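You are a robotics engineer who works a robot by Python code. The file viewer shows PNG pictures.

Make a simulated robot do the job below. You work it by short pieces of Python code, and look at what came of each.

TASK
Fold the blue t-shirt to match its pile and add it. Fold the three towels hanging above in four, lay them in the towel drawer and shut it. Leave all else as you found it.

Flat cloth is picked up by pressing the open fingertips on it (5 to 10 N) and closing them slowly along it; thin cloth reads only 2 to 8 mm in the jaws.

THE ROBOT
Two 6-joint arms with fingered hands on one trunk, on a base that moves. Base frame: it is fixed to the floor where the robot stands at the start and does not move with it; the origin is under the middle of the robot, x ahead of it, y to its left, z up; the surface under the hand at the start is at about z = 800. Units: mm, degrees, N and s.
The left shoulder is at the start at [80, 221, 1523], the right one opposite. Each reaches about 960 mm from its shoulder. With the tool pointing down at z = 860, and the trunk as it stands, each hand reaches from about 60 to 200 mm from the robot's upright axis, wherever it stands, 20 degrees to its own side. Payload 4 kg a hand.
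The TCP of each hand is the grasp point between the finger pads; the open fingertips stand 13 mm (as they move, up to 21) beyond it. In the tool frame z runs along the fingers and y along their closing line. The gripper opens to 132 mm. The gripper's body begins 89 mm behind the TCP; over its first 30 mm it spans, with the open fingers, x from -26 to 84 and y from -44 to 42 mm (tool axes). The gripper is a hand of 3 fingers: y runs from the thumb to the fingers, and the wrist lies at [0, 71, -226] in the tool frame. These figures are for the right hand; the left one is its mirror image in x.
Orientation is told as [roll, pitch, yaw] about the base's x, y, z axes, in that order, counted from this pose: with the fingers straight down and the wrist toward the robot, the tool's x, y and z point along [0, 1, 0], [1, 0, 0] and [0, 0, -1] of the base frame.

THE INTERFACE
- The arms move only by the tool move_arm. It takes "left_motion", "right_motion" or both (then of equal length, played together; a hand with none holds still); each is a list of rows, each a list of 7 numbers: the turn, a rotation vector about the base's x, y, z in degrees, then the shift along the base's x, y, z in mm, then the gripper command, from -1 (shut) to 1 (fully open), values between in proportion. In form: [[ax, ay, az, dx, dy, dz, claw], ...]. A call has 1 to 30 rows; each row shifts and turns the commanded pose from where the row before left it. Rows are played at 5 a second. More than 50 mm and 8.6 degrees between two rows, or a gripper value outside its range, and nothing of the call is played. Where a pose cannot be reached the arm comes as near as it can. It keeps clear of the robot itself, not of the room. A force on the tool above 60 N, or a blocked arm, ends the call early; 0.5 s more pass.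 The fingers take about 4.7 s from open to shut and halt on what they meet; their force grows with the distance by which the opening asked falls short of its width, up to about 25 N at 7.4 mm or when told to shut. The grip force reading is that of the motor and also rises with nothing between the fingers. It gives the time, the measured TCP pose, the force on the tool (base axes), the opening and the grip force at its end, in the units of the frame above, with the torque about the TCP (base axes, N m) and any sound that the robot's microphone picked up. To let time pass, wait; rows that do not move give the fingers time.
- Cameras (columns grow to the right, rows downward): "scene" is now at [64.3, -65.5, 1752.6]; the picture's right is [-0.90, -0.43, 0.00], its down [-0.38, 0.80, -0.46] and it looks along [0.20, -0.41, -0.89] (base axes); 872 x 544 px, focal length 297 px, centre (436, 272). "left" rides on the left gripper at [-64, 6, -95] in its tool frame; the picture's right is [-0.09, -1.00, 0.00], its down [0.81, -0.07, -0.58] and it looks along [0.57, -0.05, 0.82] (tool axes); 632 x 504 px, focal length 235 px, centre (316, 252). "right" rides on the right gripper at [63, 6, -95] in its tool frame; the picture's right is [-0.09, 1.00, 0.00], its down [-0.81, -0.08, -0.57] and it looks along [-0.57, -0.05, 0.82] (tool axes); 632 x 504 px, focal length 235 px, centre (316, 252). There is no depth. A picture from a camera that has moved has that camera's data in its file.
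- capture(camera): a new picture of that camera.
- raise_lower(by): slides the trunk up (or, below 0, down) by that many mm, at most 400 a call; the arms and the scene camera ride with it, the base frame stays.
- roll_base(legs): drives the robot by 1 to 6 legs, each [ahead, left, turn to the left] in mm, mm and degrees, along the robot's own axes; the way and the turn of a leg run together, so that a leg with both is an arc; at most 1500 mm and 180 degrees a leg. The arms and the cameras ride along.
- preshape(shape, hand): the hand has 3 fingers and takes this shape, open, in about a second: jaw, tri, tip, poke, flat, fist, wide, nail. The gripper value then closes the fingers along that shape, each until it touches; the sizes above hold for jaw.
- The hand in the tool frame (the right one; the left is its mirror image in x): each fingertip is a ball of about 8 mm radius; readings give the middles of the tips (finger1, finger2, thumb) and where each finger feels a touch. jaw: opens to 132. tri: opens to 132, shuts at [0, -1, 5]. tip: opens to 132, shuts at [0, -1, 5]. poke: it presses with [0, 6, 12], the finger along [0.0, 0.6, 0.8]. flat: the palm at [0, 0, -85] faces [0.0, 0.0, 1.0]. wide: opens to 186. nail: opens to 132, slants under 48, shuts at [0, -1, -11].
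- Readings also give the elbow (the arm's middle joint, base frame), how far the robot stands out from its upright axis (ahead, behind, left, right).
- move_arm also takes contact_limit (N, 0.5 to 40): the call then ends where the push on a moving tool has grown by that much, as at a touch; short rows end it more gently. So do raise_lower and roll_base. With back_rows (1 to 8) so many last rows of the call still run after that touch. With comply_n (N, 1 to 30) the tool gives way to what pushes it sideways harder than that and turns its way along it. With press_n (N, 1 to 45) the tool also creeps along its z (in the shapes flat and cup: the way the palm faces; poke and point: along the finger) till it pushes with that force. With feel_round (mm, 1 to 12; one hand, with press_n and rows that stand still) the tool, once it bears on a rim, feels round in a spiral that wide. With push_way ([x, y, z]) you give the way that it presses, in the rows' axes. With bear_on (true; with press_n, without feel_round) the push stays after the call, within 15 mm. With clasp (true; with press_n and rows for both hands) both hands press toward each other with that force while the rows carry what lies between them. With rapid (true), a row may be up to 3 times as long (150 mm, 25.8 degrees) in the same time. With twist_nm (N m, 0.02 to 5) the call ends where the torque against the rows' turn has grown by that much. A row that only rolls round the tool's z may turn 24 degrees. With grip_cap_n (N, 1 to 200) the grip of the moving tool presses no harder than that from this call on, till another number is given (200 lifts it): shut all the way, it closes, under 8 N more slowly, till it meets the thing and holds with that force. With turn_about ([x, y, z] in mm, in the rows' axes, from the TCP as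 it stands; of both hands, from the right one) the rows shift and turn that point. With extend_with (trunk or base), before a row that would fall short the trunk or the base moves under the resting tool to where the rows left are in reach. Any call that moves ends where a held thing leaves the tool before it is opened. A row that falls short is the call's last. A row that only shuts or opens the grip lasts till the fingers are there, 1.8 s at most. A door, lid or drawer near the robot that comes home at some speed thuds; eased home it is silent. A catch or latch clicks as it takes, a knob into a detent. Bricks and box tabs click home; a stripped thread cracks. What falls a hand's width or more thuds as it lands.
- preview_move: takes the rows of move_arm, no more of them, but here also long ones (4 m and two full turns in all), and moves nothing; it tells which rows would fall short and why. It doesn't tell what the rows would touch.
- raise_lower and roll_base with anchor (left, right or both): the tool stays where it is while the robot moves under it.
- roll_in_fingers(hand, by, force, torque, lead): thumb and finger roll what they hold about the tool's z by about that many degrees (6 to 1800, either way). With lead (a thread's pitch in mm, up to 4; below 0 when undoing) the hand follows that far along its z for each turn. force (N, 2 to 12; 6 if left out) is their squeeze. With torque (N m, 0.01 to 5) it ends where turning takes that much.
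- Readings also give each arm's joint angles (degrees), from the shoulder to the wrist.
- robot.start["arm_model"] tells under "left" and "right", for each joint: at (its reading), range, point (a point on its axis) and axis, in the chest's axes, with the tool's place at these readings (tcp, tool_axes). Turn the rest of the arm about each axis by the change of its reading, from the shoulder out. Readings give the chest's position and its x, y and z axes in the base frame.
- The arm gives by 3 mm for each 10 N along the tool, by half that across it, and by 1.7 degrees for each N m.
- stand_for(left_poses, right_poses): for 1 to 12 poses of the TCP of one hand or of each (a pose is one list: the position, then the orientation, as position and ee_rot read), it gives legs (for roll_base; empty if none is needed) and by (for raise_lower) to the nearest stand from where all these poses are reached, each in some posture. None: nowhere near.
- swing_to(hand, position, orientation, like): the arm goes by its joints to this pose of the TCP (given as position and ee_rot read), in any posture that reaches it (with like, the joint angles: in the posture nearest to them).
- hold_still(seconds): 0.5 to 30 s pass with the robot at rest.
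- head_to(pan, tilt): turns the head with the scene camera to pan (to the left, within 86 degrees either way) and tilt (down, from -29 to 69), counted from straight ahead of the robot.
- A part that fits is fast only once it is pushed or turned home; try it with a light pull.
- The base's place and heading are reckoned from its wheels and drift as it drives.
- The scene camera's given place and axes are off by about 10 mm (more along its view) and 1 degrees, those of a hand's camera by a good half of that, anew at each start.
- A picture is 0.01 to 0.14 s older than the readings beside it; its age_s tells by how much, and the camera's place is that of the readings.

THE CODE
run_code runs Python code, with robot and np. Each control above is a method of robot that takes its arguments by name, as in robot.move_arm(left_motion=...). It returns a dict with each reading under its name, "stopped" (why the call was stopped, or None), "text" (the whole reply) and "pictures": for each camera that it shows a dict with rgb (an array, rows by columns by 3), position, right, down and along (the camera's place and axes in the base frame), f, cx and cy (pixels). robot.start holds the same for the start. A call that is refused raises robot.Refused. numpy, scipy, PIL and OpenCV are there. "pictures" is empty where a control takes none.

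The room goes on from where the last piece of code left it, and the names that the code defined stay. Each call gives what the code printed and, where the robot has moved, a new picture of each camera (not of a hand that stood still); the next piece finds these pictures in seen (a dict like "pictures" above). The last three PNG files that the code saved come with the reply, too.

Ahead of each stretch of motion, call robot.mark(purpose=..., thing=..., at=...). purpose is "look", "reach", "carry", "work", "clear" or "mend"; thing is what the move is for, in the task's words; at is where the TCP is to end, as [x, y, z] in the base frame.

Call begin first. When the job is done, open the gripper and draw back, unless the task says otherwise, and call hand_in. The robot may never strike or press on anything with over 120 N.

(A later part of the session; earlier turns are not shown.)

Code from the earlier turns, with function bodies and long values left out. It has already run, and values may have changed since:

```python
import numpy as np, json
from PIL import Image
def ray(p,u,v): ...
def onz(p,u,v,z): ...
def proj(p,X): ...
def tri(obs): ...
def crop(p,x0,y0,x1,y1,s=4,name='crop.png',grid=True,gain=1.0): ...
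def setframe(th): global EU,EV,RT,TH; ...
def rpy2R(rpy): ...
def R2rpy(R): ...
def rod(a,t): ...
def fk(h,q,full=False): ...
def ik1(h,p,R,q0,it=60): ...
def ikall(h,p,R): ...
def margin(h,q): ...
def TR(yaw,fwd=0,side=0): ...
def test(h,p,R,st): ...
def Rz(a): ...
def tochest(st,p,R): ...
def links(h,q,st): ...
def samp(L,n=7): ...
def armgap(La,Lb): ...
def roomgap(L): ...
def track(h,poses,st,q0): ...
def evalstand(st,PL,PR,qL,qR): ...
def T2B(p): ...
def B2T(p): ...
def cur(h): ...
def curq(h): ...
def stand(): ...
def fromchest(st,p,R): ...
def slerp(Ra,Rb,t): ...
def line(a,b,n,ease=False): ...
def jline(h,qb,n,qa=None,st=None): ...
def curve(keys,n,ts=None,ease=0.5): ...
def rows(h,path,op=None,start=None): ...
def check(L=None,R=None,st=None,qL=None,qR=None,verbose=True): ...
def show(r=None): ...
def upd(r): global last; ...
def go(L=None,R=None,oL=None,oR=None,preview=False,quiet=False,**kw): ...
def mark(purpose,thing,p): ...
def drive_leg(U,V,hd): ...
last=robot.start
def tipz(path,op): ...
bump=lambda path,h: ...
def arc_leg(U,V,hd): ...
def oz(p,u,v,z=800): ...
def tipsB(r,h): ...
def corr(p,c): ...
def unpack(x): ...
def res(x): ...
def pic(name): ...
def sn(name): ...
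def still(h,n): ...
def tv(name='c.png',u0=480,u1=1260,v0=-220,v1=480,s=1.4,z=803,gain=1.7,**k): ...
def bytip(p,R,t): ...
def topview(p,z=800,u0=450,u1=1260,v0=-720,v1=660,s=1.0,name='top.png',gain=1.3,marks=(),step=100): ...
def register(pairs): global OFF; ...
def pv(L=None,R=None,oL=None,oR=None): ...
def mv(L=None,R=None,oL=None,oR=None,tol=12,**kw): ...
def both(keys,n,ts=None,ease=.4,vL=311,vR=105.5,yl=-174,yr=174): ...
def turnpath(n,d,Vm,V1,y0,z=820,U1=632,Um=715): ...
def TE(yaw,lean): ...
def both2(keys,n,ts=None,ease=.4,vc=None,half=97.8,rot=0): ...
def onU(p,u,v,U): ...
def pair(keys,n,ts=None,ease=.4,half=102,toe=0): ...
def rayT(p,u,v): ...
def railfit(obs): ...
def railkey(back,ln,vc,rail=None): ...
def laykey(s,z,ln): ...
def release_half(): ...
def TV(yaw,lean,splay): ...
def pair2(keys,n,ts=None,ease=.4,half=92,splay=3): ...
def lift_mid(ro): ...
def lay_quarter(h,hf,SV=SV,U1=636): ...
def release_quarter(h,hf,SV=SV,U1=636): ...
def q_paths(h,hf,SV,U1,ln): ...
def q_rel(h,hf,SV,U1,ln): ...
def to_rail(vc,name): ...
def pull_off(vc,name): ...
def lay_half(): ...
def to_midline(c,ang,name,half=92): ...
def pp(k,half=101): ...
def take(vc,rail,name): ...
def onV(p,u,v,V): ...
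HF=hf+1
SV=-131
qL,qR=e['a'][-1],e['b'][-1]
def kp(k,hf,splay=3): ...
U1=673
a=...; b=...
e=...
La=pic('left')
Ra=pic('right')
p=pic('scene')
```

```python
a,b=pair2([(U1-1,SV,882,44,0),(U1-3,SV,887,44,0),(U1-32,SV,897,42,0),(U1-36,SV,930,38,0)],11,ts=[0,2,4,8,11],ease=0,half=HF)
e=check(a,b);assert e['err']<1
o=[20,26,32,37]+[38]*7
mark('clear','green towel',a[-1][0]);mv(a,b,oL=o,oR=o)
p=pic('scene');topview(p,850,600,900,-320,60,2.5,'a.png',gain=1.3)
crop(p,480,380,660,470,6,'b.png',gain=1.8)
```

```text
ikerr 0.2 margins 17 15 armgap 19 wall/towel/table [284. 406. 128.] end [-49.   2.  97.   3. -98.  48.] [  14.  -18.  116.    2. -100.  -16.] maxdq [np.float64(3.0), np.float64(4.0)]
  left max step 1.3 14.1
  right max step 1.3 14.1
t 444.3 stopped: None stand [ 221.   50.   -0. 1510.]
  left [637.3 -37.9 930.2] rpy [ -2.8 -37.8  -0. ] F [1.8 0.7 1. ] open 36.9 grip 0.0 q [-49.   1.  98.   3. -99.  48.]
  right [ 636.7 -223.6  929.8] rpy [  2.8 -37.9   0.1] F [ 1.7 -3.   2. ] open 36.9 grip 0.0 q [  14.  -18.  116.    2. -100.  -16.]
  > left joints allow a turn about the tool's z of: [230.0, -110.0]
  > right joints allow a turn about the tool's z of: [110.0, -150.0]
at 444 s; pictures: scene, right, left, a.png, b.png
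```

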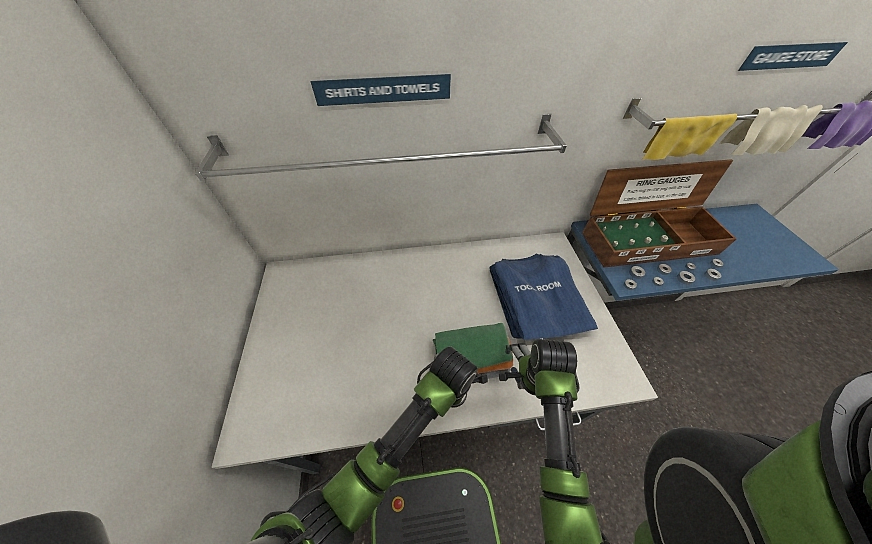

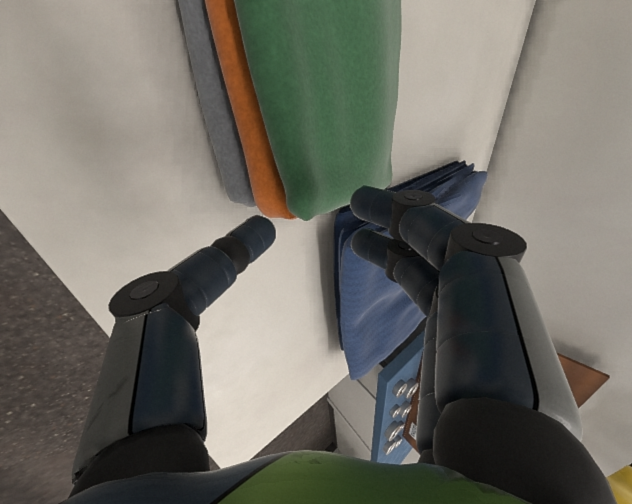

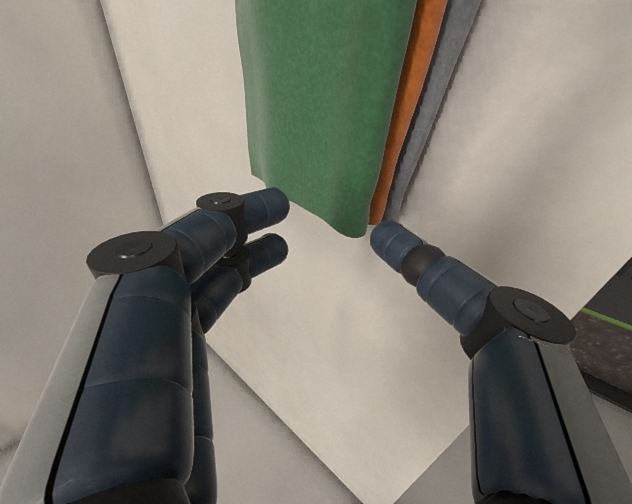

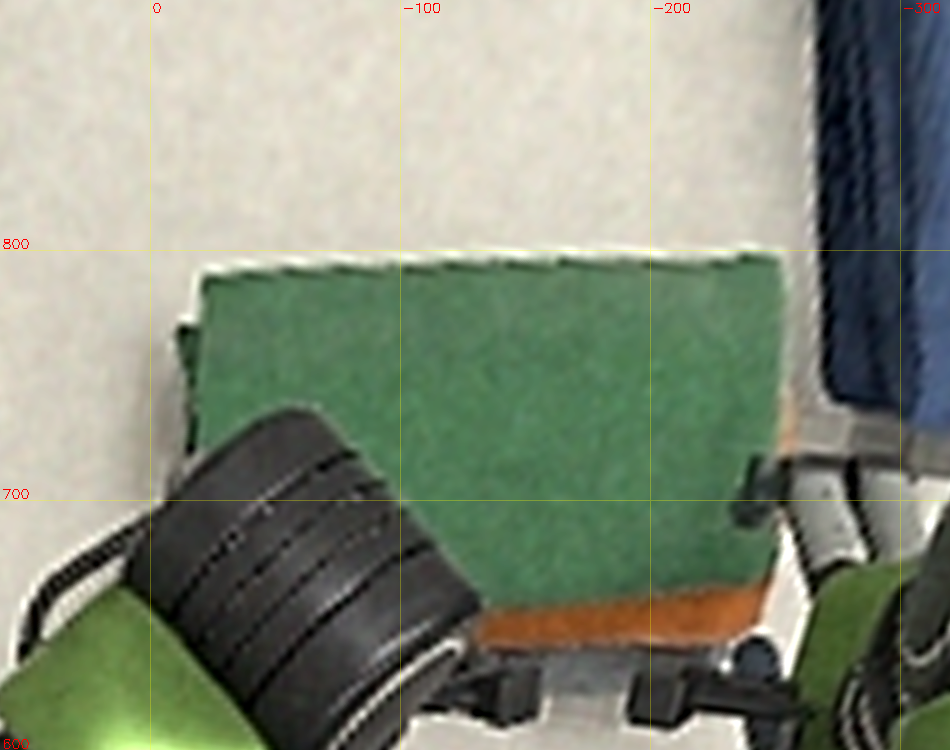

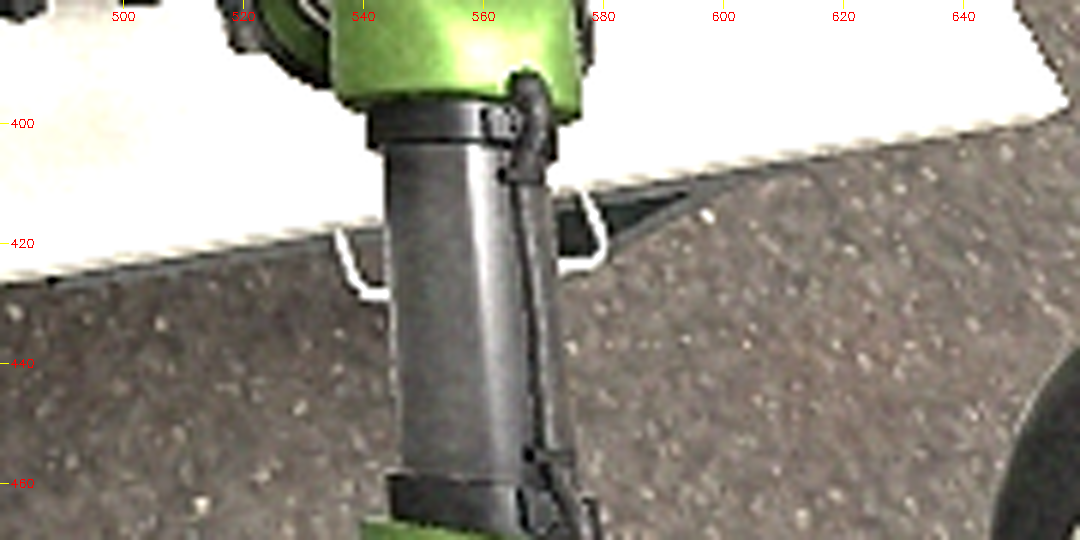

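```python
def sol(h,st,p,R,seed=None):
    best=None
    for q0 in ([seed] if seed is not None else [])+[[0,10,90,0,-80,0],[0,-20,110,0,-60,0],[0,30,60,0,-80,0],[-30,10,90,0,-80,60],[-30,10,90,0,-80,-60]]:
        q,e=ik1(h,*tochest(st,p,R),np.array(q0,float))
        if e<1: return q,e
        if best is None or e<best[1]: best=(q,e)
    return best
def fm(h,st,p,R):
    q,e=sol(h,st,p,R);return '%s%s'%(np.round(q).astype(int).tolist(),'' if e<1 else ' ERR%.0f'%e)
for st in [(-60,-170,0,1400),(-110,-170,0,1400),(-110,-170,0,1320),(-60,-170,0,1320)]:
    print(st)
    print(' handle  ',fm('right',st,(468,-380,720),TE(0,70)))
    for ln in (70,50): print(' pulled',ln,fm('right',st,(150,-380,720),TE(0,ln)))
    for ln in (20,35): print(' slide0',ln,fm('left',st,(715,-125,850),TR(90,ln)),' end',fm('left',st,(560,-125,850),TR(90,ln)))
    print(' slide yaw0',fm('left',st,(715,-125,850),TR(0,25)))
    print(' edge L',fm('left',st,(488,-56,815),TE(-8,78)),' R',fm('right',st,(488,-206,815),TE(8,78)))
    print(' high L',fm('left',st,(440,-310,930),TE(-8,55)),' R',fm('right',st,(440,-460,930),TE(8,55)))
    print(' lay L',fm('left',st,(350,-310,700),TE(-8,42)),' R',fm('right',st,(350,-460,700),TE(8,42)))
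```

```text
(-60, -170, 0, 1400)
 handle   [-2, -12, 80, -2, -38, 3]
 pulled 70 [10, -51, 95, 19, -16, -27]
 pulled 50 [-61, -50, 108, -11, -54, 67]
 slide0 20 [-10, 49, 27, 44, -58, 74]  end [-13, 15, 84, 36, -73, 93]
 slide0 35 [-11, 34, 49, 45, -52, 69]  end [-14, 7, 90, 37, -59, 83]
 slide yaw0 [-15, 48, 35, 4, -95, 15] ERR34
 edge L [-17, -14, 94, -8, -43, 12]  R [-30, -9, 90, -19, -46, 31]
 high L [-51, 11, 99, -10, -98, 40]  R [18, -12, 123, 7, -98, -24]
 lay L [-56, 9, 66, -1, -74, 48]  R [20, -17, 94, 1, -75, -28]
(-110, -170, 0, 1400)
 handle   [-2, -5, 73, -1, -39, 3]
 pulled 70 [59, -47, 96, 41, -41, -89]
 pulled 50 [-10, -44, 108, -2, -54, 11]
 slide0 20 [-9, 48, 31, 40, -59, 78] ERR39  end [-12, 23, 72, 38, -71, 89]
 slide0 35 [-10, 57, 5, 61, -39, 46] ERR6  end [-13, 15, 80, 38, -58, 80]
 slide yaw0 [-14, 51, 31, 3, -94, 14] ERR76
 edge L [-14, -7, 87, -5, -43, 9]  R [-26, -3, 83, -16, -45, 26]
 high L [-46, 16, 92, -9, -96, 36]  R [15, -4, 116, 6, -98, -22]
 lay L [-51, 15, 59, -1, -72, 43]  R [16, -10, 88, 1, -76, -25]
(-110, -170, 0, 1320)
 handle   [-2, -9, 92, -1, -53, 2]
 pulled 70 [60, -55, 114, 35, -49, -81]
 pulled 50 [-10, -50, 124, -2, -64, 10]
 slide0 20 [-9, 66, 6, 46, -55, 70] ERR6  end [-12, 24, 83, 36, -81, 97]
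 slide0 35 [-10, 44, 46, 42, -57, 74]  end [-13, 16, 92, 34, -69, 89]
 slide yaw0 [-14, 59, 27, 3, -99, 14] ERR52
 edge L [-14, -8, 103, -5, -56, 7]  R [-26, -4, 99, -13, -58, 21]
 high L [-46, 19, 101, -10, -108, 34]  R [15, 1, 125, 6, -112, -20]
 lay L [-51, 11, 78, -1, -87, 43]  R [16, -13, 104, 1, -89, -24]
(-60, -170, 0, 1320)
 handle   [-2, -16, 98, -1, -52, 3]
 pulled 70 [10, -60, 113, 12, -24, -19]
 pulled 50 [-60, -57, 125, -9, -63, 64]
 slide0 20 [-10, 44, 50, 38, -72, 87]  end [-13, 17, 94, 35, -84, 100]
 slide0 35 [-11, 33, 65, 38, -63, 80]  end [-14, 8, 101, 33, -70, 91]
 slide yaw0 [-15, 70, 3, 4, -87, 14] ERR8
 edge L [-17, -16, 109, -6, -56, 10]  R [-30, -11, 105, -16, -59, 26]
 high L [-51, 15, 107, -11, -111, 38]  R [18, -6, 133, 7, -113, -22]
 lay L [-56, 6, 84, -1, -89, 48]  R [20, -20, 109, 1, -88, -28]
at 444 s; pictures: none, as the robot has not moved
```

```python
mark('reach','towel drawer',(468,-380,720))
upd(robot.roll_base(legs=[arc_leg(-75,-175,0)],anchor='left'));show()
p1=pic('scene');R1=pic('right')
upd(robot.raise_lower(by=1400-stand()[3],anchor='left'));show()
p2=pic('scene');R2=pic('right')
Image.fromarray(p1['rgb']).save('a.png');Image.fromarray(R1['rgb']).save('b.png')
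```

```text
t 452.3 stopped: None stand [ -69. -175.    0. 1510.]
  left [635.9 -36.9 929.7] rpy [ -2.9 -37.8  -0.1] F [1.5 0.3 2.3] open 36.9 grip 0.0 q [ -8.  28.  61.   2. -91.   6.]
  right [ 347.2 -445.7  930.2] rpy [  2.7 -37.9   0.6] F [ 1.8 -2.5  1.7] open 36.9 grip 0.0 q [  14.  -18.  116.    2. -100.  -16.]
t 454.6 stopped: None stand [ -70. -175.    0. 1400.]
  left [635.8 -37.3 930.7] rpy [ -2.9 -37.9  -0.1] F [1.5 1.2 1.8] open 36.9 grip 0.1 q [  -8.   28.   79.    3. -109.    6.]
  right [ 346.5 -446.1  820.8] rpy [  2.8 -38.    0.6] F [ 1.  -2.4  1.9] open 36.9 grip 0.1 q [  14.  -19.  117.    2. -100.  -16.]
at 455 s; pictures: scene, right, a.png, b.png
```

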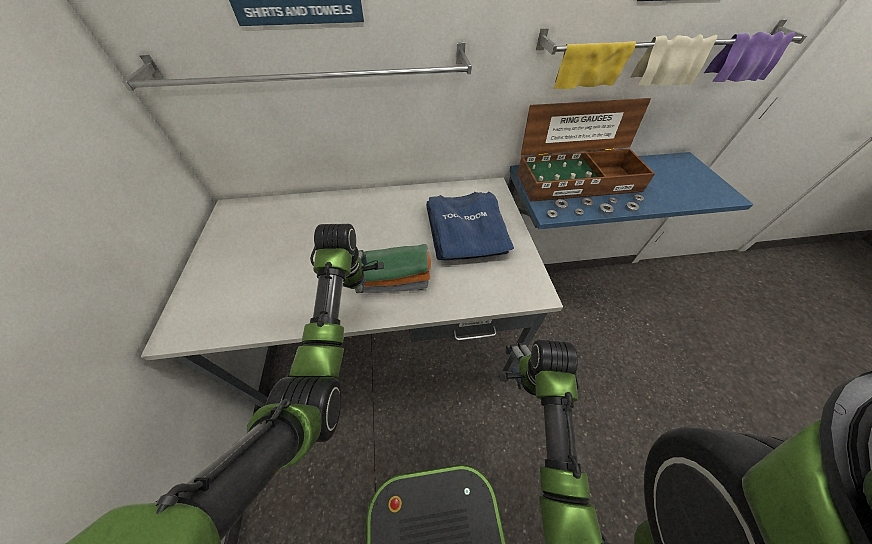

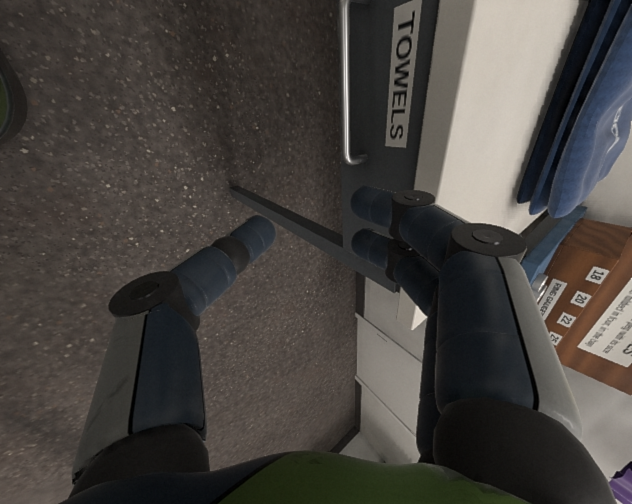

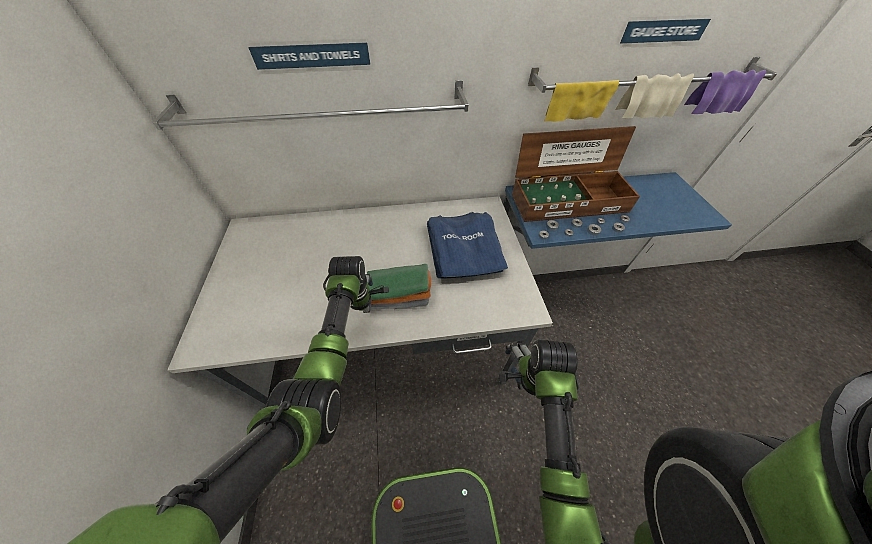

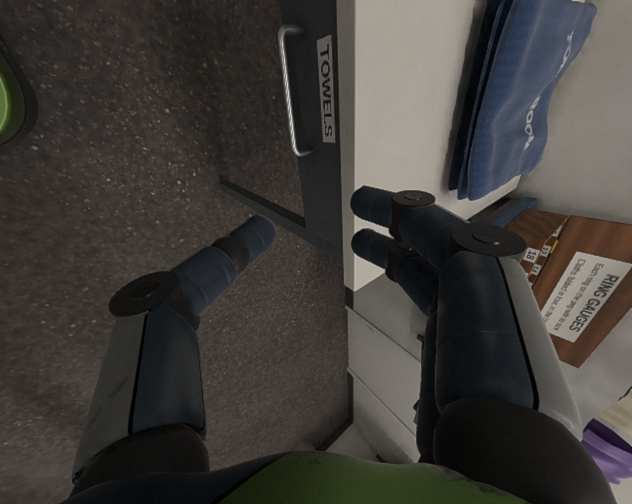

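```python
crop(R1,260,0,380,180,5,'a.png',gain=2.0);crop(R2,320,0,470,190,5,'b.png',gain=2.0);crop(p2,390,295,570,360,6,'c.png',gain=2.2)
```

```text
at 455 s; pictures: a.png, b.png, c.png
```

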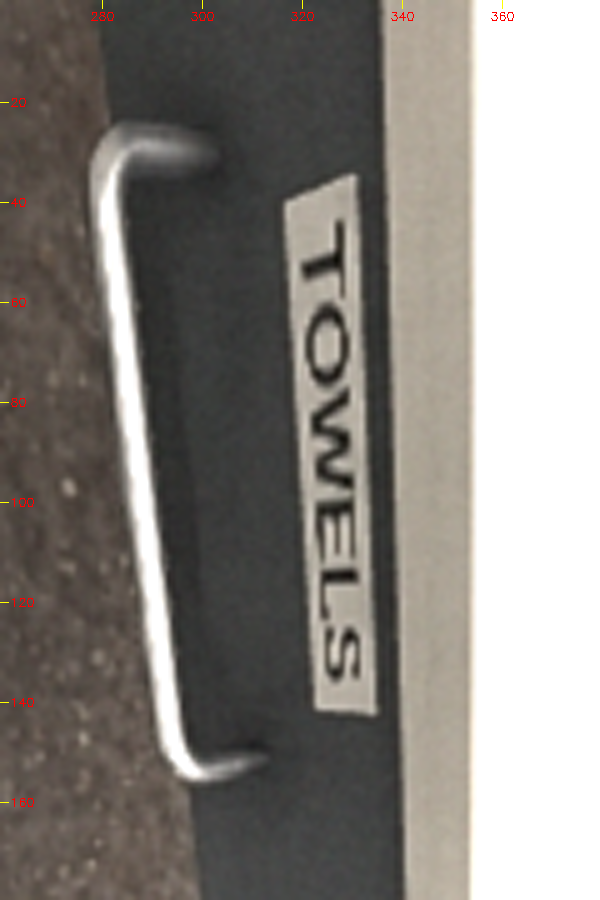

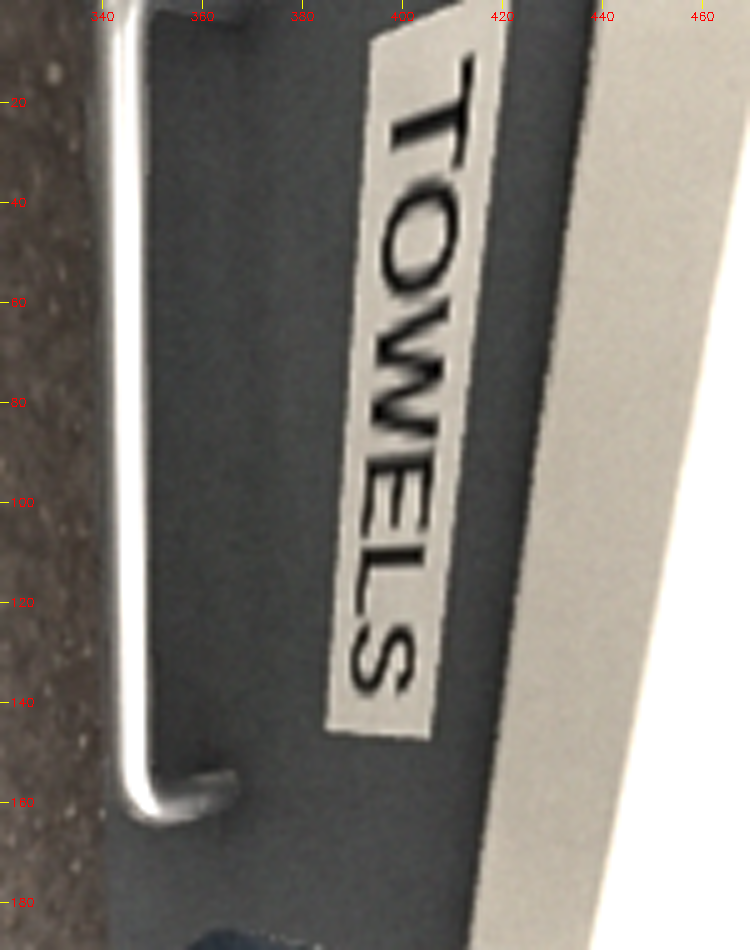

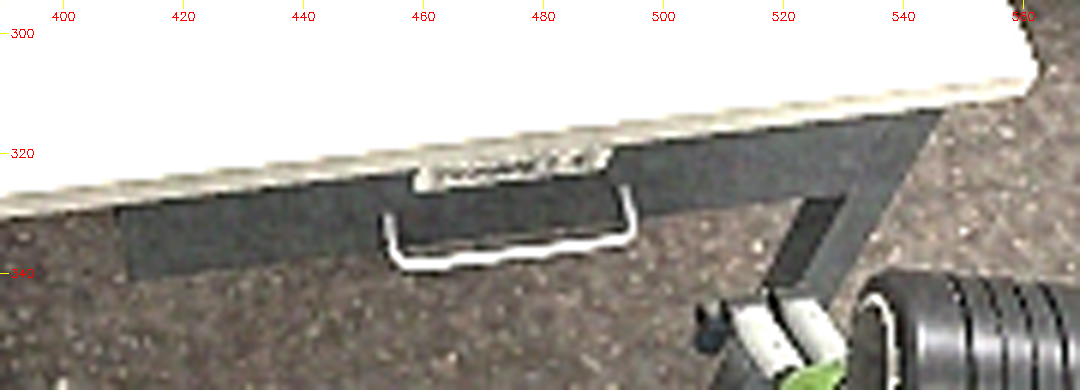

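```python
def T3(o):
    X,r=tri(o);return B2T(X).round(1),np.round(r,1)
print('label BR',T3([(R1,322.4,141.5),(R2,384.8,145.5)]))
print('label TR',T3([(R1,335,142.5),(R2,405.6,147.3)]))
print('label BL',T3([(R1,316.4,40),(R2,393.6,7.5)]))
print('post R',T3([(R1,312,151),(R2,366,157)]))
print('bar R end',T3([(R1,294.5,147),(R2,346.3,150)]))
# bar as a line: intersect planes of both views
def plane(p,a,b):
    o,d1=ray(p,*a);_,d2=ray(p,*b);n=RT.T@np.cross(d1,d2);return n/np.linalg.norm(n),B2T(o)
def lineat(pls,V):
    A=[];b=[]
    for n,o in pls: A.append([n[0],n[2]]);b.append(n@o-n[1]*V)
    return np.linalg.lstsq(np.array(A),np.array(b),rcond=None)[0].round(1)
pb=[plane(R1,(281.3,42),(293.3,140)),plane(R2,(344.6,20),(346,140))]
ps=plane(p2,(460,338.5),(490,335.2))
for V in (-330,-380,-430): print('bar',V,lineat(pb,V),lineat(pb+[ps],V),lineat([pb[1],ps],V))
pe=[plane(R1,(353.6,10),(353.6,170)),plane(R2,(468,25),(438,185))]
pl=[plane(R1,(335.8,10),(340.4,170)),plane(R2,(438,5),(413.5,185))]
pd=[plane(R1,(279.7,5),(299.5,175)),plane(R2,(339,20),(341,185))]
for V in (-330,-430): print('edge top',lineat(pe,V),'edge low',lineat(pl,V),'front bottom',lineat(pd,V))
print('scene: front BL',onU(p2,411,341,520),'posts',onU(p2,454,330.5,520),onU(p2,493.3,325.8,520), 'bar ends',oz(p2,455.5,338,715),oz(p2,495,334,715))
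print('corners',oz(p2,562.5,306.5,800),oz(p2,141,356,800))
crop(p2,130,335,200,375,10,'a.png')
```

```text
label BR (array([ 518.5, -435.2,  724.9]), array([0.1, 0.1]))
label TR (array([ 520.1, -435.7,  750.3]), array([0.2, 0.2]))
label BL (array([ 520.1, -324.6,  722.9]), array([0.2, 0.2]))
post R (array([ 518.1, -449.6,  698.3]), array([0., 0.]))
bar R end (array([ 491.9, -439.4,  691.2]), array([1.2, 1.2]))
bar -330 [488.1 695. ] [492.6 689.7] [493.5 689.3]
bar -380 [488.8 694.3] [492.1 690.5] [492.7 690.2]
bar -430 [489.6 693.5] [491.5 691.3] [491.9 691.1]
edge top [508.7 796.1] edge low [508.3 771.8] front bottom [516.2 656.9]
edge top [509.  796.5] edge low [509.3 771.4] front bottom [520.9 650.1]
scene: front BL [ 520.  -158.9  658.9] posts [ 520.  -310.4  701.4] [ 520.  -449.3  702.7] bar ends [ 485.2 -309.1  715. ] [ 482.9 -444.   715. ]
corners [ 511.5 -663.8  800. ] [504.3 621.2 800. ]
at 455 s; pictures: a.png
```

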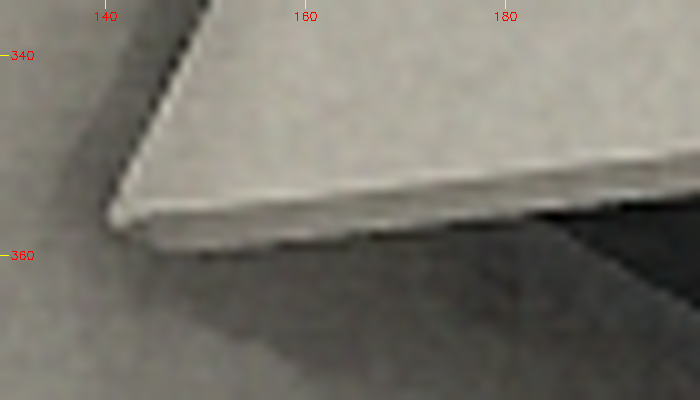

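```python
BAR=np.array([488,-380,698.]);Rh=TE(0,50)
P=curve([cur('right'),(BAR-45*Rh[:,2],Rh)],12,ease=.4)
e=check(None,P);assert e['err']<1
mark('reach','towel drawer',BAR)
mv(None,P,oR=np.linspace(37,26,12))
R3=pic('right');Image.fromarray(np.clip(R3['rgb']*1.5,0,255).astype('uint8')).resize((1264,1008),Image.LANCZOS).save('a.png')
```

```text
ikerr 0.2 margins 6 16 armgap 309 wall/towel/table [508. 423. 106.] end [  -8.   29.   78.    3. -109.    6.] [ -2.  -8.  87.  -0. -70.   3.] maxdq [np.float64(0.0), np.float64(3.0)]
  right max step 1.2 15.6
t 457.4 stopped: None stand [ -69. -175.    0. 1400.]
  left [635.7 -37.1 929.8] rpy [ -2.9 -37.8  -0.1] F [1.3 1.3 1.8] open 36.9 grip 0.1 q [  -8.   28.   79.    3. -109.    6.]
  right [ 453.5 -379.3  726.4] rpy [ -0.  -49.8   0.2] F [ 1.3 -4.1  3.3] open 26.7 grip 0.1 q [ -2.  -8.  88.  -0. -70.   3.]
  > right joints allow a turn about the tool's z of: [160.0, -170.0]
at 457 s; pictures: scene, right, a.png
```

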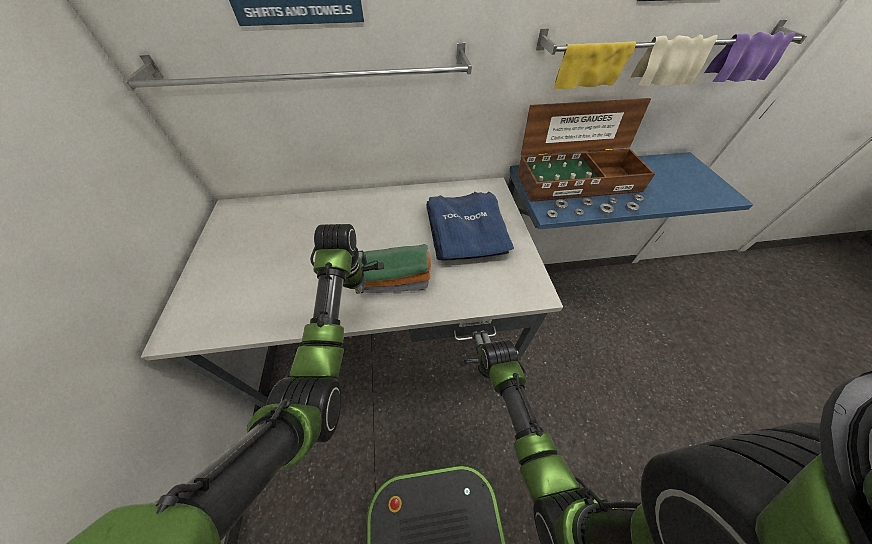

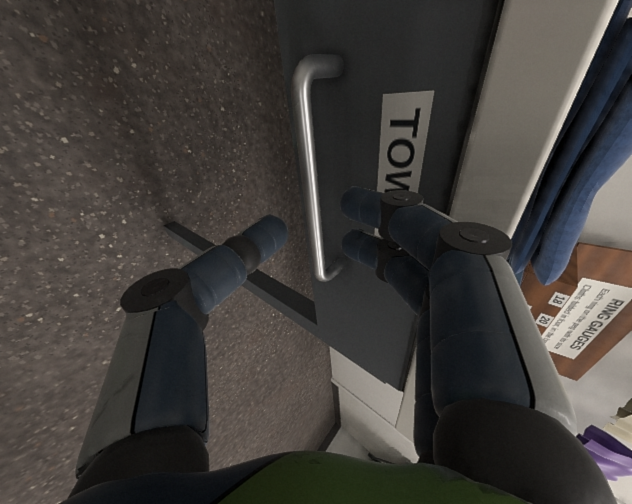

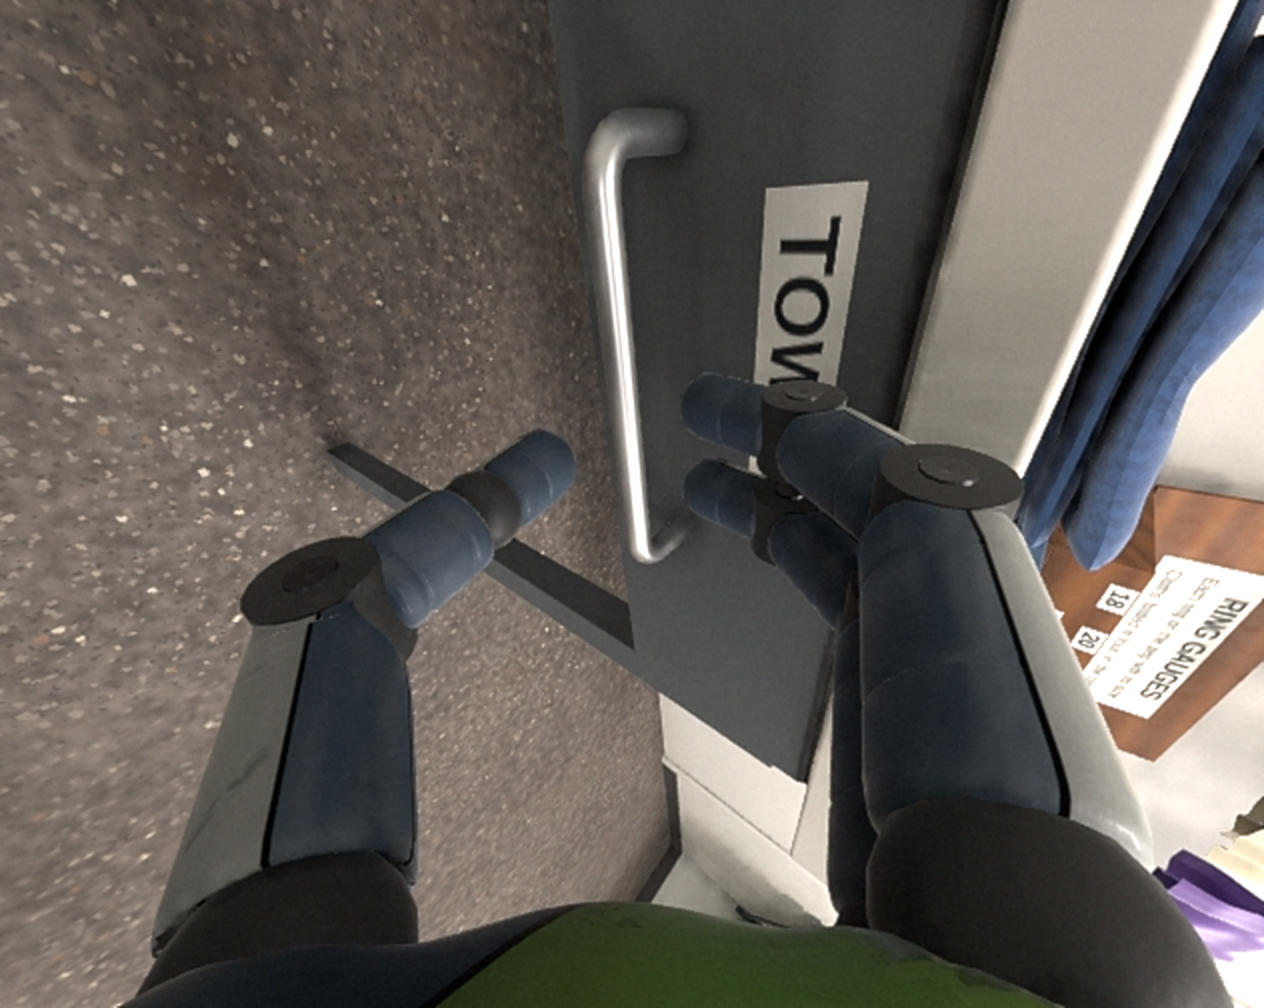

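```python
p3=plane(R3,(302.7,100),(319.2,260))
for V in (-340,-380,-420): print(lineat([p3,pb[0]],V),lineat([p3,pb[1]],V),lineat([p3,ps],V),lineat([p3,pb[0],pb[1],ps],V))
print('label BL',T3([(R1,316.4,40),(R2,393.6,7.5),(R3,383,94)]))
print('label TL',T3([(R1,330.8,34.3),(R3,434,90.5)]))
print('post L',T3([(R1,301,30),(R3,340,66)]))
print('post R',T3([(R1,312,151),(R2,366,157),(R3,342,262)]))
for U in (484,488,492):
    n,o=p3;z=(n@o-n[0]*U-n[1]*(-380))/n[2];q=np.array([U,-380,z]);print(q.round(1),(cur('right')[1].T@(q-cur('right')[0])).round(1))
print(onU(R3,302,76,488),onU(R3,321,277,488))
```

```text
[488.1 695.1] [487.5 695.7] [492.8 690.6] [491.8 691.1]
[488.2 695.2] [485.3 698. ] [492.  691.7] [491.3 691.8]
[488.4 695.3] [483.1 700.3] [491.2 692.7] [490.8 692.5]
label BL (array([ 517.4, -325.6,  725.6]), array([0.6, 0.4, 0.4]))
label TL (array([ 518.1, -325.8,  751.4]), array([0.5, 0.5]))
post L (array([ 514.6, -311.4,  700.6]), array([0.3, 0.3]))
post R (array([ 518.8, -450.1,  696.6]), array([0.5, 0.9, 1.3]))
[ 484.  -380.   699.2] [-0.8 -1.1 40.8]
[ 488.  -380.   695.4] [-0.8 -1.4 46.3]
[ 492.  -380.   691.7] [-0.8 -1.7 51.8]
[ 488.  -315.   696.2] [ 488.  -446.9  695.9]
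at 457 s; pictures: none, as the robot has not moved
```

```python
BAR=np.array([486.5,-380,697.])
P=curve([cur('right'),(BAR+1.0*Rh[:,2],Rh)],9,ease=.3)
mv(None,P,oR=np.linspace(26,23,9),contact_limit=8)
assert not last['stopped']
mark('work','towel drawer',(170,-381,697))
go(None,still('right',4),oR=[14,6,0,0])
print(last['right_fingertips']);print(last['text'])
```

```text
t 459.7 stopped: None stand [ -69. -175.    0. 1400.]
  left [635.7 -37.1 929.8] rpy [ -2.9 -37.8  -0.1] F [1.5 1.2 2. ] open 36.9 grip 0.0 q [  -8.   28.   79.    3. -109.    6.]
  right [ 487.3 -380.5  695.9] rpy [ -0.  -50.2  -0.2] F [ 1.4 -4.   3.7] open 22.5 grip 0.0 q [ -2.  -1.  76.  -1. -64.   3.]
  > right joints allow a turn about the tool's z of: [160.0, -170.0]
t 461.9 stopped: None stand [ -69. -175.    0. 1400.]
  left [635.8 -37.2 929.7] rpy [ -2.9 -37.8  -0.1] F [1.4 1.2 1.9] open 36.9 grip 0.0 q [  -8.   28.   79.    3. -109.    6.]
  right [ 487.5 -380.4  695.3] rpy [ -0.  -50.1  -0.2] F [ 1.2 -3.3  1.9] open 14.1 grip 25.3 q [ -2.  -1.  76.  -1. -64.   3.]
  > left_mean force: [1.72, 0.71, 1.94]
  > right_mean force: [0.41, -4.32, 3.74]
  > right_touch: [[10.9, 4.7, 2.5], [-12.1, 5.0, 2.1], [0.9, -4.9, 1.6]]
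  > right joints allow a turn about the tool's z of: [160.0, -170.0]
[[12.3, 10.8, 2.8], [-12.1, 11.4, 2.9], [-0.2, -10.1, 1.1]]
time_s: 461.9
left_position: [588.3, -251.0, 929.7]
left_ee_rot: [-2.9, -37.8, -19.2]
left_contact_force: [1.7, 0.7, 1.9]
left_mean force: [1.72, 0.71, 1.94]
left_moment: [-0.08, 0.35, -0.13]
left_opening: 36.9
left_grip_force: 0.0
left_shape: jaw
left_fingertips: [[-12.7, 27.7, 4.5], [12.1, 26.7, 4.9], [0.1, -28.6, 5.1]]
left_joint angles: [-7.9, 28.3, 0.0, 78.9, 2.6, -108.9, 6.4]
left_elbow: [209.0, -61.0, 1088.0]
right_position: [336.0, -527.0, 695.3]
right_ee_rot: [0.0, -50.1, -19.3]
right_contact_force: [0.1, -3.5, 1.9]
right_mean force: [0.41, -4.32, 3.74]
right_moment: [0.64, 0.37, 0.4]
right_opening: 14.1
right_grip_force: 25.3
right_shape: jaw
right_fingertips: [[12.3, 10.8, 2.8], [-12.1, 11.4, 2.9], [-0.2, -10.1, 1.1]]
right_touch: [[10.9, 4.7, 2.5], [-12.1, 5.0, 2.1], [0.9, -4.9, 1.6]]
right_joint angles: [-2.2, -1.3, 0.0, 75.6, -0.6, -64.1, 3.0]
right_elbow: [-93.0, -393.0, 1024.0]
right joints allow a turn about the tool's z of: [160.0, -170.0]
trunk travel left (down, up): [-653.0, 187.0]
robot x, y, heading: [-127.4, -147.9, -18.8]
stands out: [750.0, 290.0, 300.0, 300.0]
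chest position: [-122.7, -151.5, 1400.0]
chest axes: [[0.9472, -0.3206, -0.0029], [0.3206, 0.9472, 0.0003], [0.0026, -0.0012, 1.0]]
head pan, tilt: [-7.9, 52.0]
at 462 s; pictures: scene, right
```

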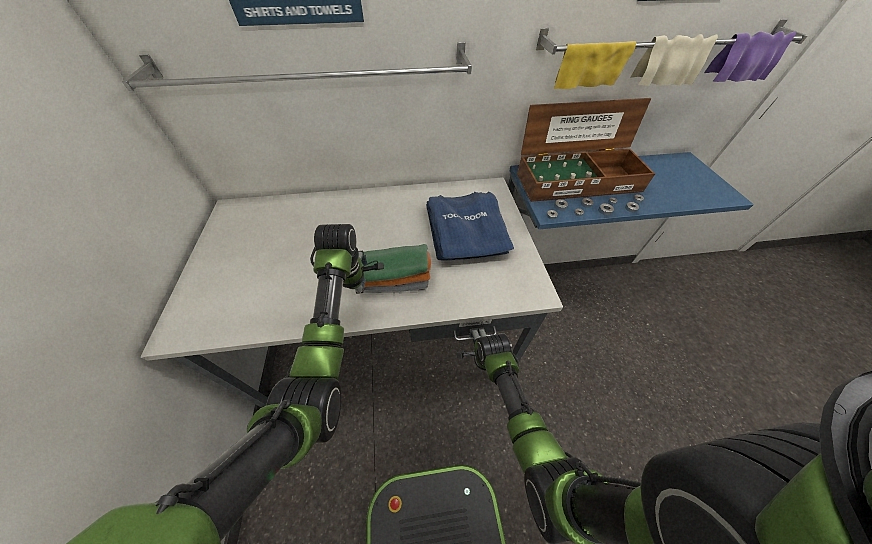

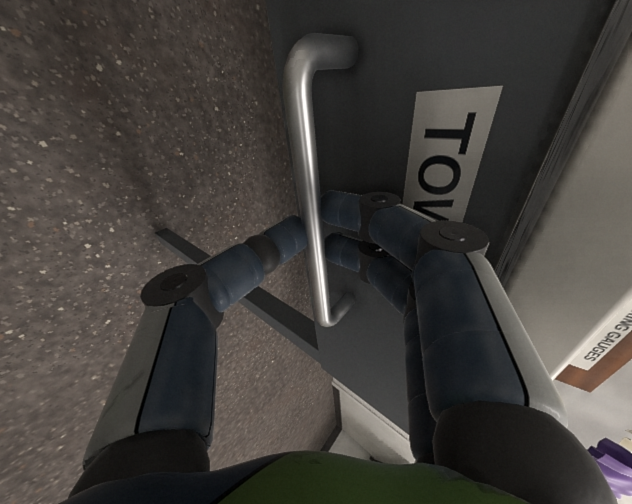

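```python
p0=cur('right')[0].copy();p0[2]=696
P=curve([cur('right'),(p0+[-15,0,0],TE(0,49.5)),(p0+[-200,-0.8,0],TE(0,43))],20,ts=[0,4,20],ease=.3)
e=check(None,P);assert e['err']<1
mv(None,P,oR=0)
print(last['right_fingertips'],last.get('right_touch'),[l for l in last['text'].split('\n') if 'sound' in l or 'heard' in l])
```

```text
ikerr 0.2 margins 6 39 armgap 307 wall/towel/table [508. 423.  73.] end [  -8.   29.   78.    3. -109.    6.] [ -4. -27.  99.  -0. -69.   4.] maxdq [np.float64(0.0), np.float64(2.0)]
  right max step 0.5 15.0
t 463.6 stopped: stopped in row 7 (right hand): the held thing left the tool; the commanded pose is now the measured one stand [ -70. -175.    0. 1400.]
  left [635.1 -37.1 930.2] rpy [ -2.9 -37.9  -0.1] F [1.9 0.7 1.7] open 36.9 grip 0.1 q [  -8.   28.   79.    3. -109.    6.]
  right [ 459.7 -380.7  699.1] rpy [  0.3 -49.   -0.3] F [ 2.1 -3.7  2.9] open 0.0 grip 10.4 q [ -2.  -5.  81.  -0. -66.   3.]
  > right joints allow a turn about the tool's z of: [160.0, -170.0]
  > stopped in row 7 (right hand): the held thing left the tool; the commanded pose is now the measured one
Traceback (most recent call last):
  File "code119", line 4, in <module>
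    mv(None,P,oR=0)
    ~~^^^^^^^^^^^^^
  File "code30", line 12, in mv
    if last['stopped'] and 'contact_limit' not in kw: raise RuntimeError('stopped: '+str(last['stopped']))
                                                      ^^^^^^^^^^^^^^^^^^^^^^^^^^^^^^^^^^^^^^^^^^^^^^^^^^^^
RuntimeError: stopped: stopped in row 7 (right hand): the held thing left the tool; the commanded pose is now the measured one
at 464 s; pictures: scene, right
```

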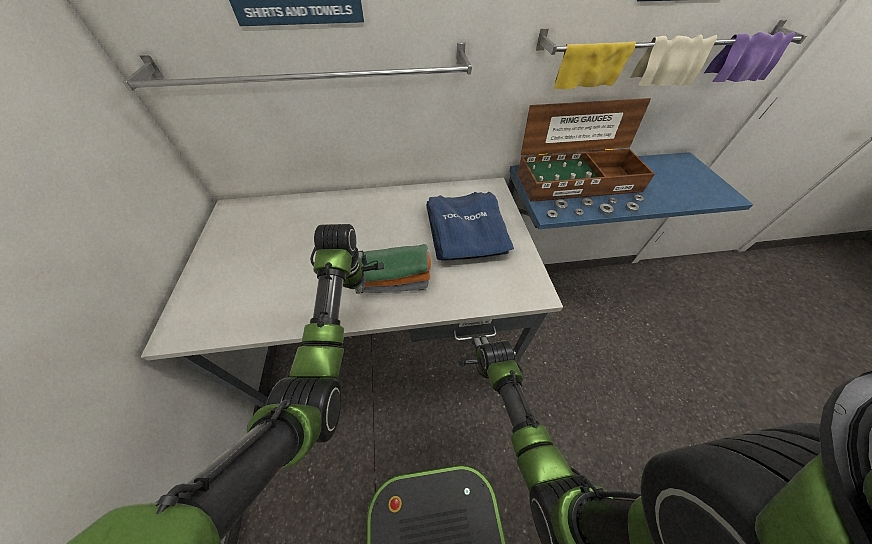

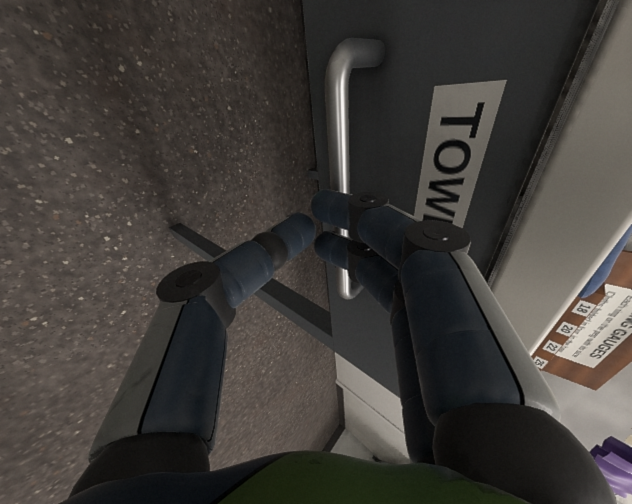

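```python
R4=pic('right');P0,Rc=cur('right')
def intool(p,u,v,x):
    o,d=ray(p,u,v);o=Rc.T@(B2T(o)-P0);d=Rc.T@(RT.T@d);return (o+d*(x-o[0])/d[0]).round(1)
print('disc1',intool(R4,368,200,20),'disc2',intool(R4,438,237,22),'disc2 rim',intool(R4,470,240,22),'tip',intool(R4,325,205,12))
print('thumb',intool(R4,297,230,0),intool(R4,270,247,0),intool(R4,189,282,10))
p4=plane(R4,(337,90),(347,280))
for z in (695,697):
    n,o=p4;print(z,(n@o-n[2]*z-n[1]*(-380))/n[0])
print('label BL',oz(R4,434,85.5,725.6),'TL',oz(R4,507.5,79.5,751.4))
print(last['text'])
crop(R4,290,0,560,330,3,'a.png',gain=1.8)
```

```text
disc1 [ 20.   23.4 -10.6] disc2 [ 22.   36.5 -44.4] disc2 rim [ 22.   43.7 -46.9] tip [12.   6.1  6.2]
thumb [ 0.  -9.1  5.2] [  0.  -20.7  -9.1] [ 10.  -40.2 -42.3]
695 489.3914993516651
697 486.73667464633286
label BL [ 516.3 -325.9  725.6] TL [ 519.1 -326.2  751.4]
time_s: 463.6
left_position: [587.7, -250.7, 930.2]
left_ee_rot: [-2.9, -37.9, -19.2]
left_contact_force: [2.0, 0.1, 1.7]
left_moment: [0.0, 0.38, -0.11]
left_opening: 36.9
left_grip_force: 0.1
left_shape: jaw
left_fingertips: [[-12.7, 27.7, 4.5], [12.1, 26.7, 4.9], [0.1, -28.6, 5.1]]
left_joint angles: [-7.9, 28.3, 0.0, 78.9, 2.6, -108.9, 6.4]
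left_elbow: [209.0, -61.0, 1088.0]
right_position: [309.6, -518.2, 699.1]
right_ee_rot: [0.3, -49.0, -19.4]
right_contact_force: [0.8, -4.2, 2.9]
right_moment: [0.63, 0.28, 0.36]
right_opening: 0.0
right_grip_force: 10.4
right_shape: jaw
right_fingertips: [[12.0, 6.7, 5.4], [-11.8, 6.7, 5.4], [-0.3, -8.1, 3.9]]
right_joint angles: [-2.1, -5.2, 0.0, 80.8, -0.3, -66.5, 2.7]
right_elbow: [-118.0, -386.0, 1023.0]
right joints allow a turn about the tool's z of: [160.0, -170.0]
trunk travel left (down, up): [-653.0, 187.0]
robot x, y, heading: [-127.4, -147.9, -18.8]
stands out: [750.0, 290.0, 300.0, 300.0]
chest position: [-123.7, -150.9, 1400.1]
chest axes: [[0.9472, -0.3206, -0.002], [0.3206, 0.9472, 0.0001], [0.0018, -0.0007, 1.0]]
head pan, tilt: [-7.9, 52.0]
stopped in row 7 (right hand): the held thing left the tool; the commanded pose is now the measured one
at 464 s; pictures: a.png
```

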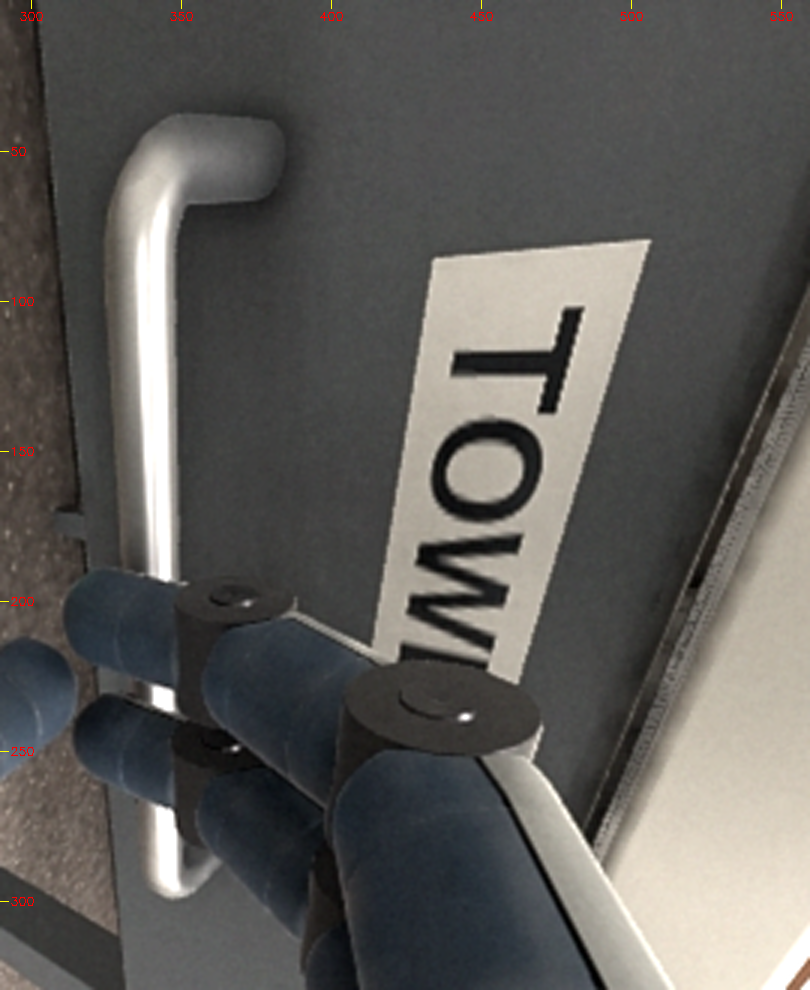

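```python
Rh=TE(0,62)
mark('mend','towel drawer',BAR+7.5*Rh[:,2])
P=curve([cur('right'),(BAR-24*Rh[:,2],TE(0,58)),(BAR-12*Rh[:,2],Rh),(BAR+7.5*Rh[:,2],Rh)],13,ts=[0,5,8,13],ease=.1)
o=[6,12,18,22,23,23,23,23,23,22,22,20,19]
mv(None,P,oR=o,contact_limit=8)
assert not last['stopped']
go(None,still('right',3),oR=[10,0,0])
print(last['right_fingertips'],last.get('right_touch'))
```

```text
t 467.2 stopped: None stand [ -69. -175.    0. 1400.]
  left [635.6 -37.1 929.8] rpy [ -2.9 -37.8  -0.1] F [2.5 1.4 1.6] open 36.9 grip 0.0 q [  -8.   28.   79.    3. -109.    6.]
  right [ 493.5 -379.7  692.4] rpy [ -0.4 -61.7   0.2] F [ 2.2 -4.2  3.7] open 19.2 grip 0.1 q [ -3.  -4.  72.  -2. -47.   4.]
  > right joints allow a turn about the tool's z of: [160.0, -160.0]
t 469.5 stopped: None stand [ -67. -176.    0. 1400.]
  left [636.4 -37.2 929.3] rpy [ -2.9 -37.8  -0.1] F [1.8 0.8 1.6] open 36.9 grip 0.1 q [  -8.   28.   79.    3. -109.    6.]
  right [ 497.1 -379.6  690.4] rpy [ -0.4 -61.7   0.3] F [10.2 -3.8  1.9] open 1.2 grip 24.8 q [ -3.  -3.  72.  -2. -46.   4.]
  > left_mean force: [2.5, 0.49, 1.63]
  > right_mean force: [2.24, -5.09, 3.54]
  > right_touch: [[9.3, 1.1, -2.7], [-10.8, 1.4, -2.7], [-0.4, -2.9, -4.3]]
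  > right joints allow a turn about the tool's z of: [160.0, -160.0]
[[12.3, 0.9, 2.6], [-11.8, 1.7, 2.5], [-0.1, -5.6, 1.7]] [[9.3, 1.1, -2.7], [-10.8, 1.4, -2.7], [-0.4, -2.9, -4.3]]
at 469 s; pictures: scene, right
```

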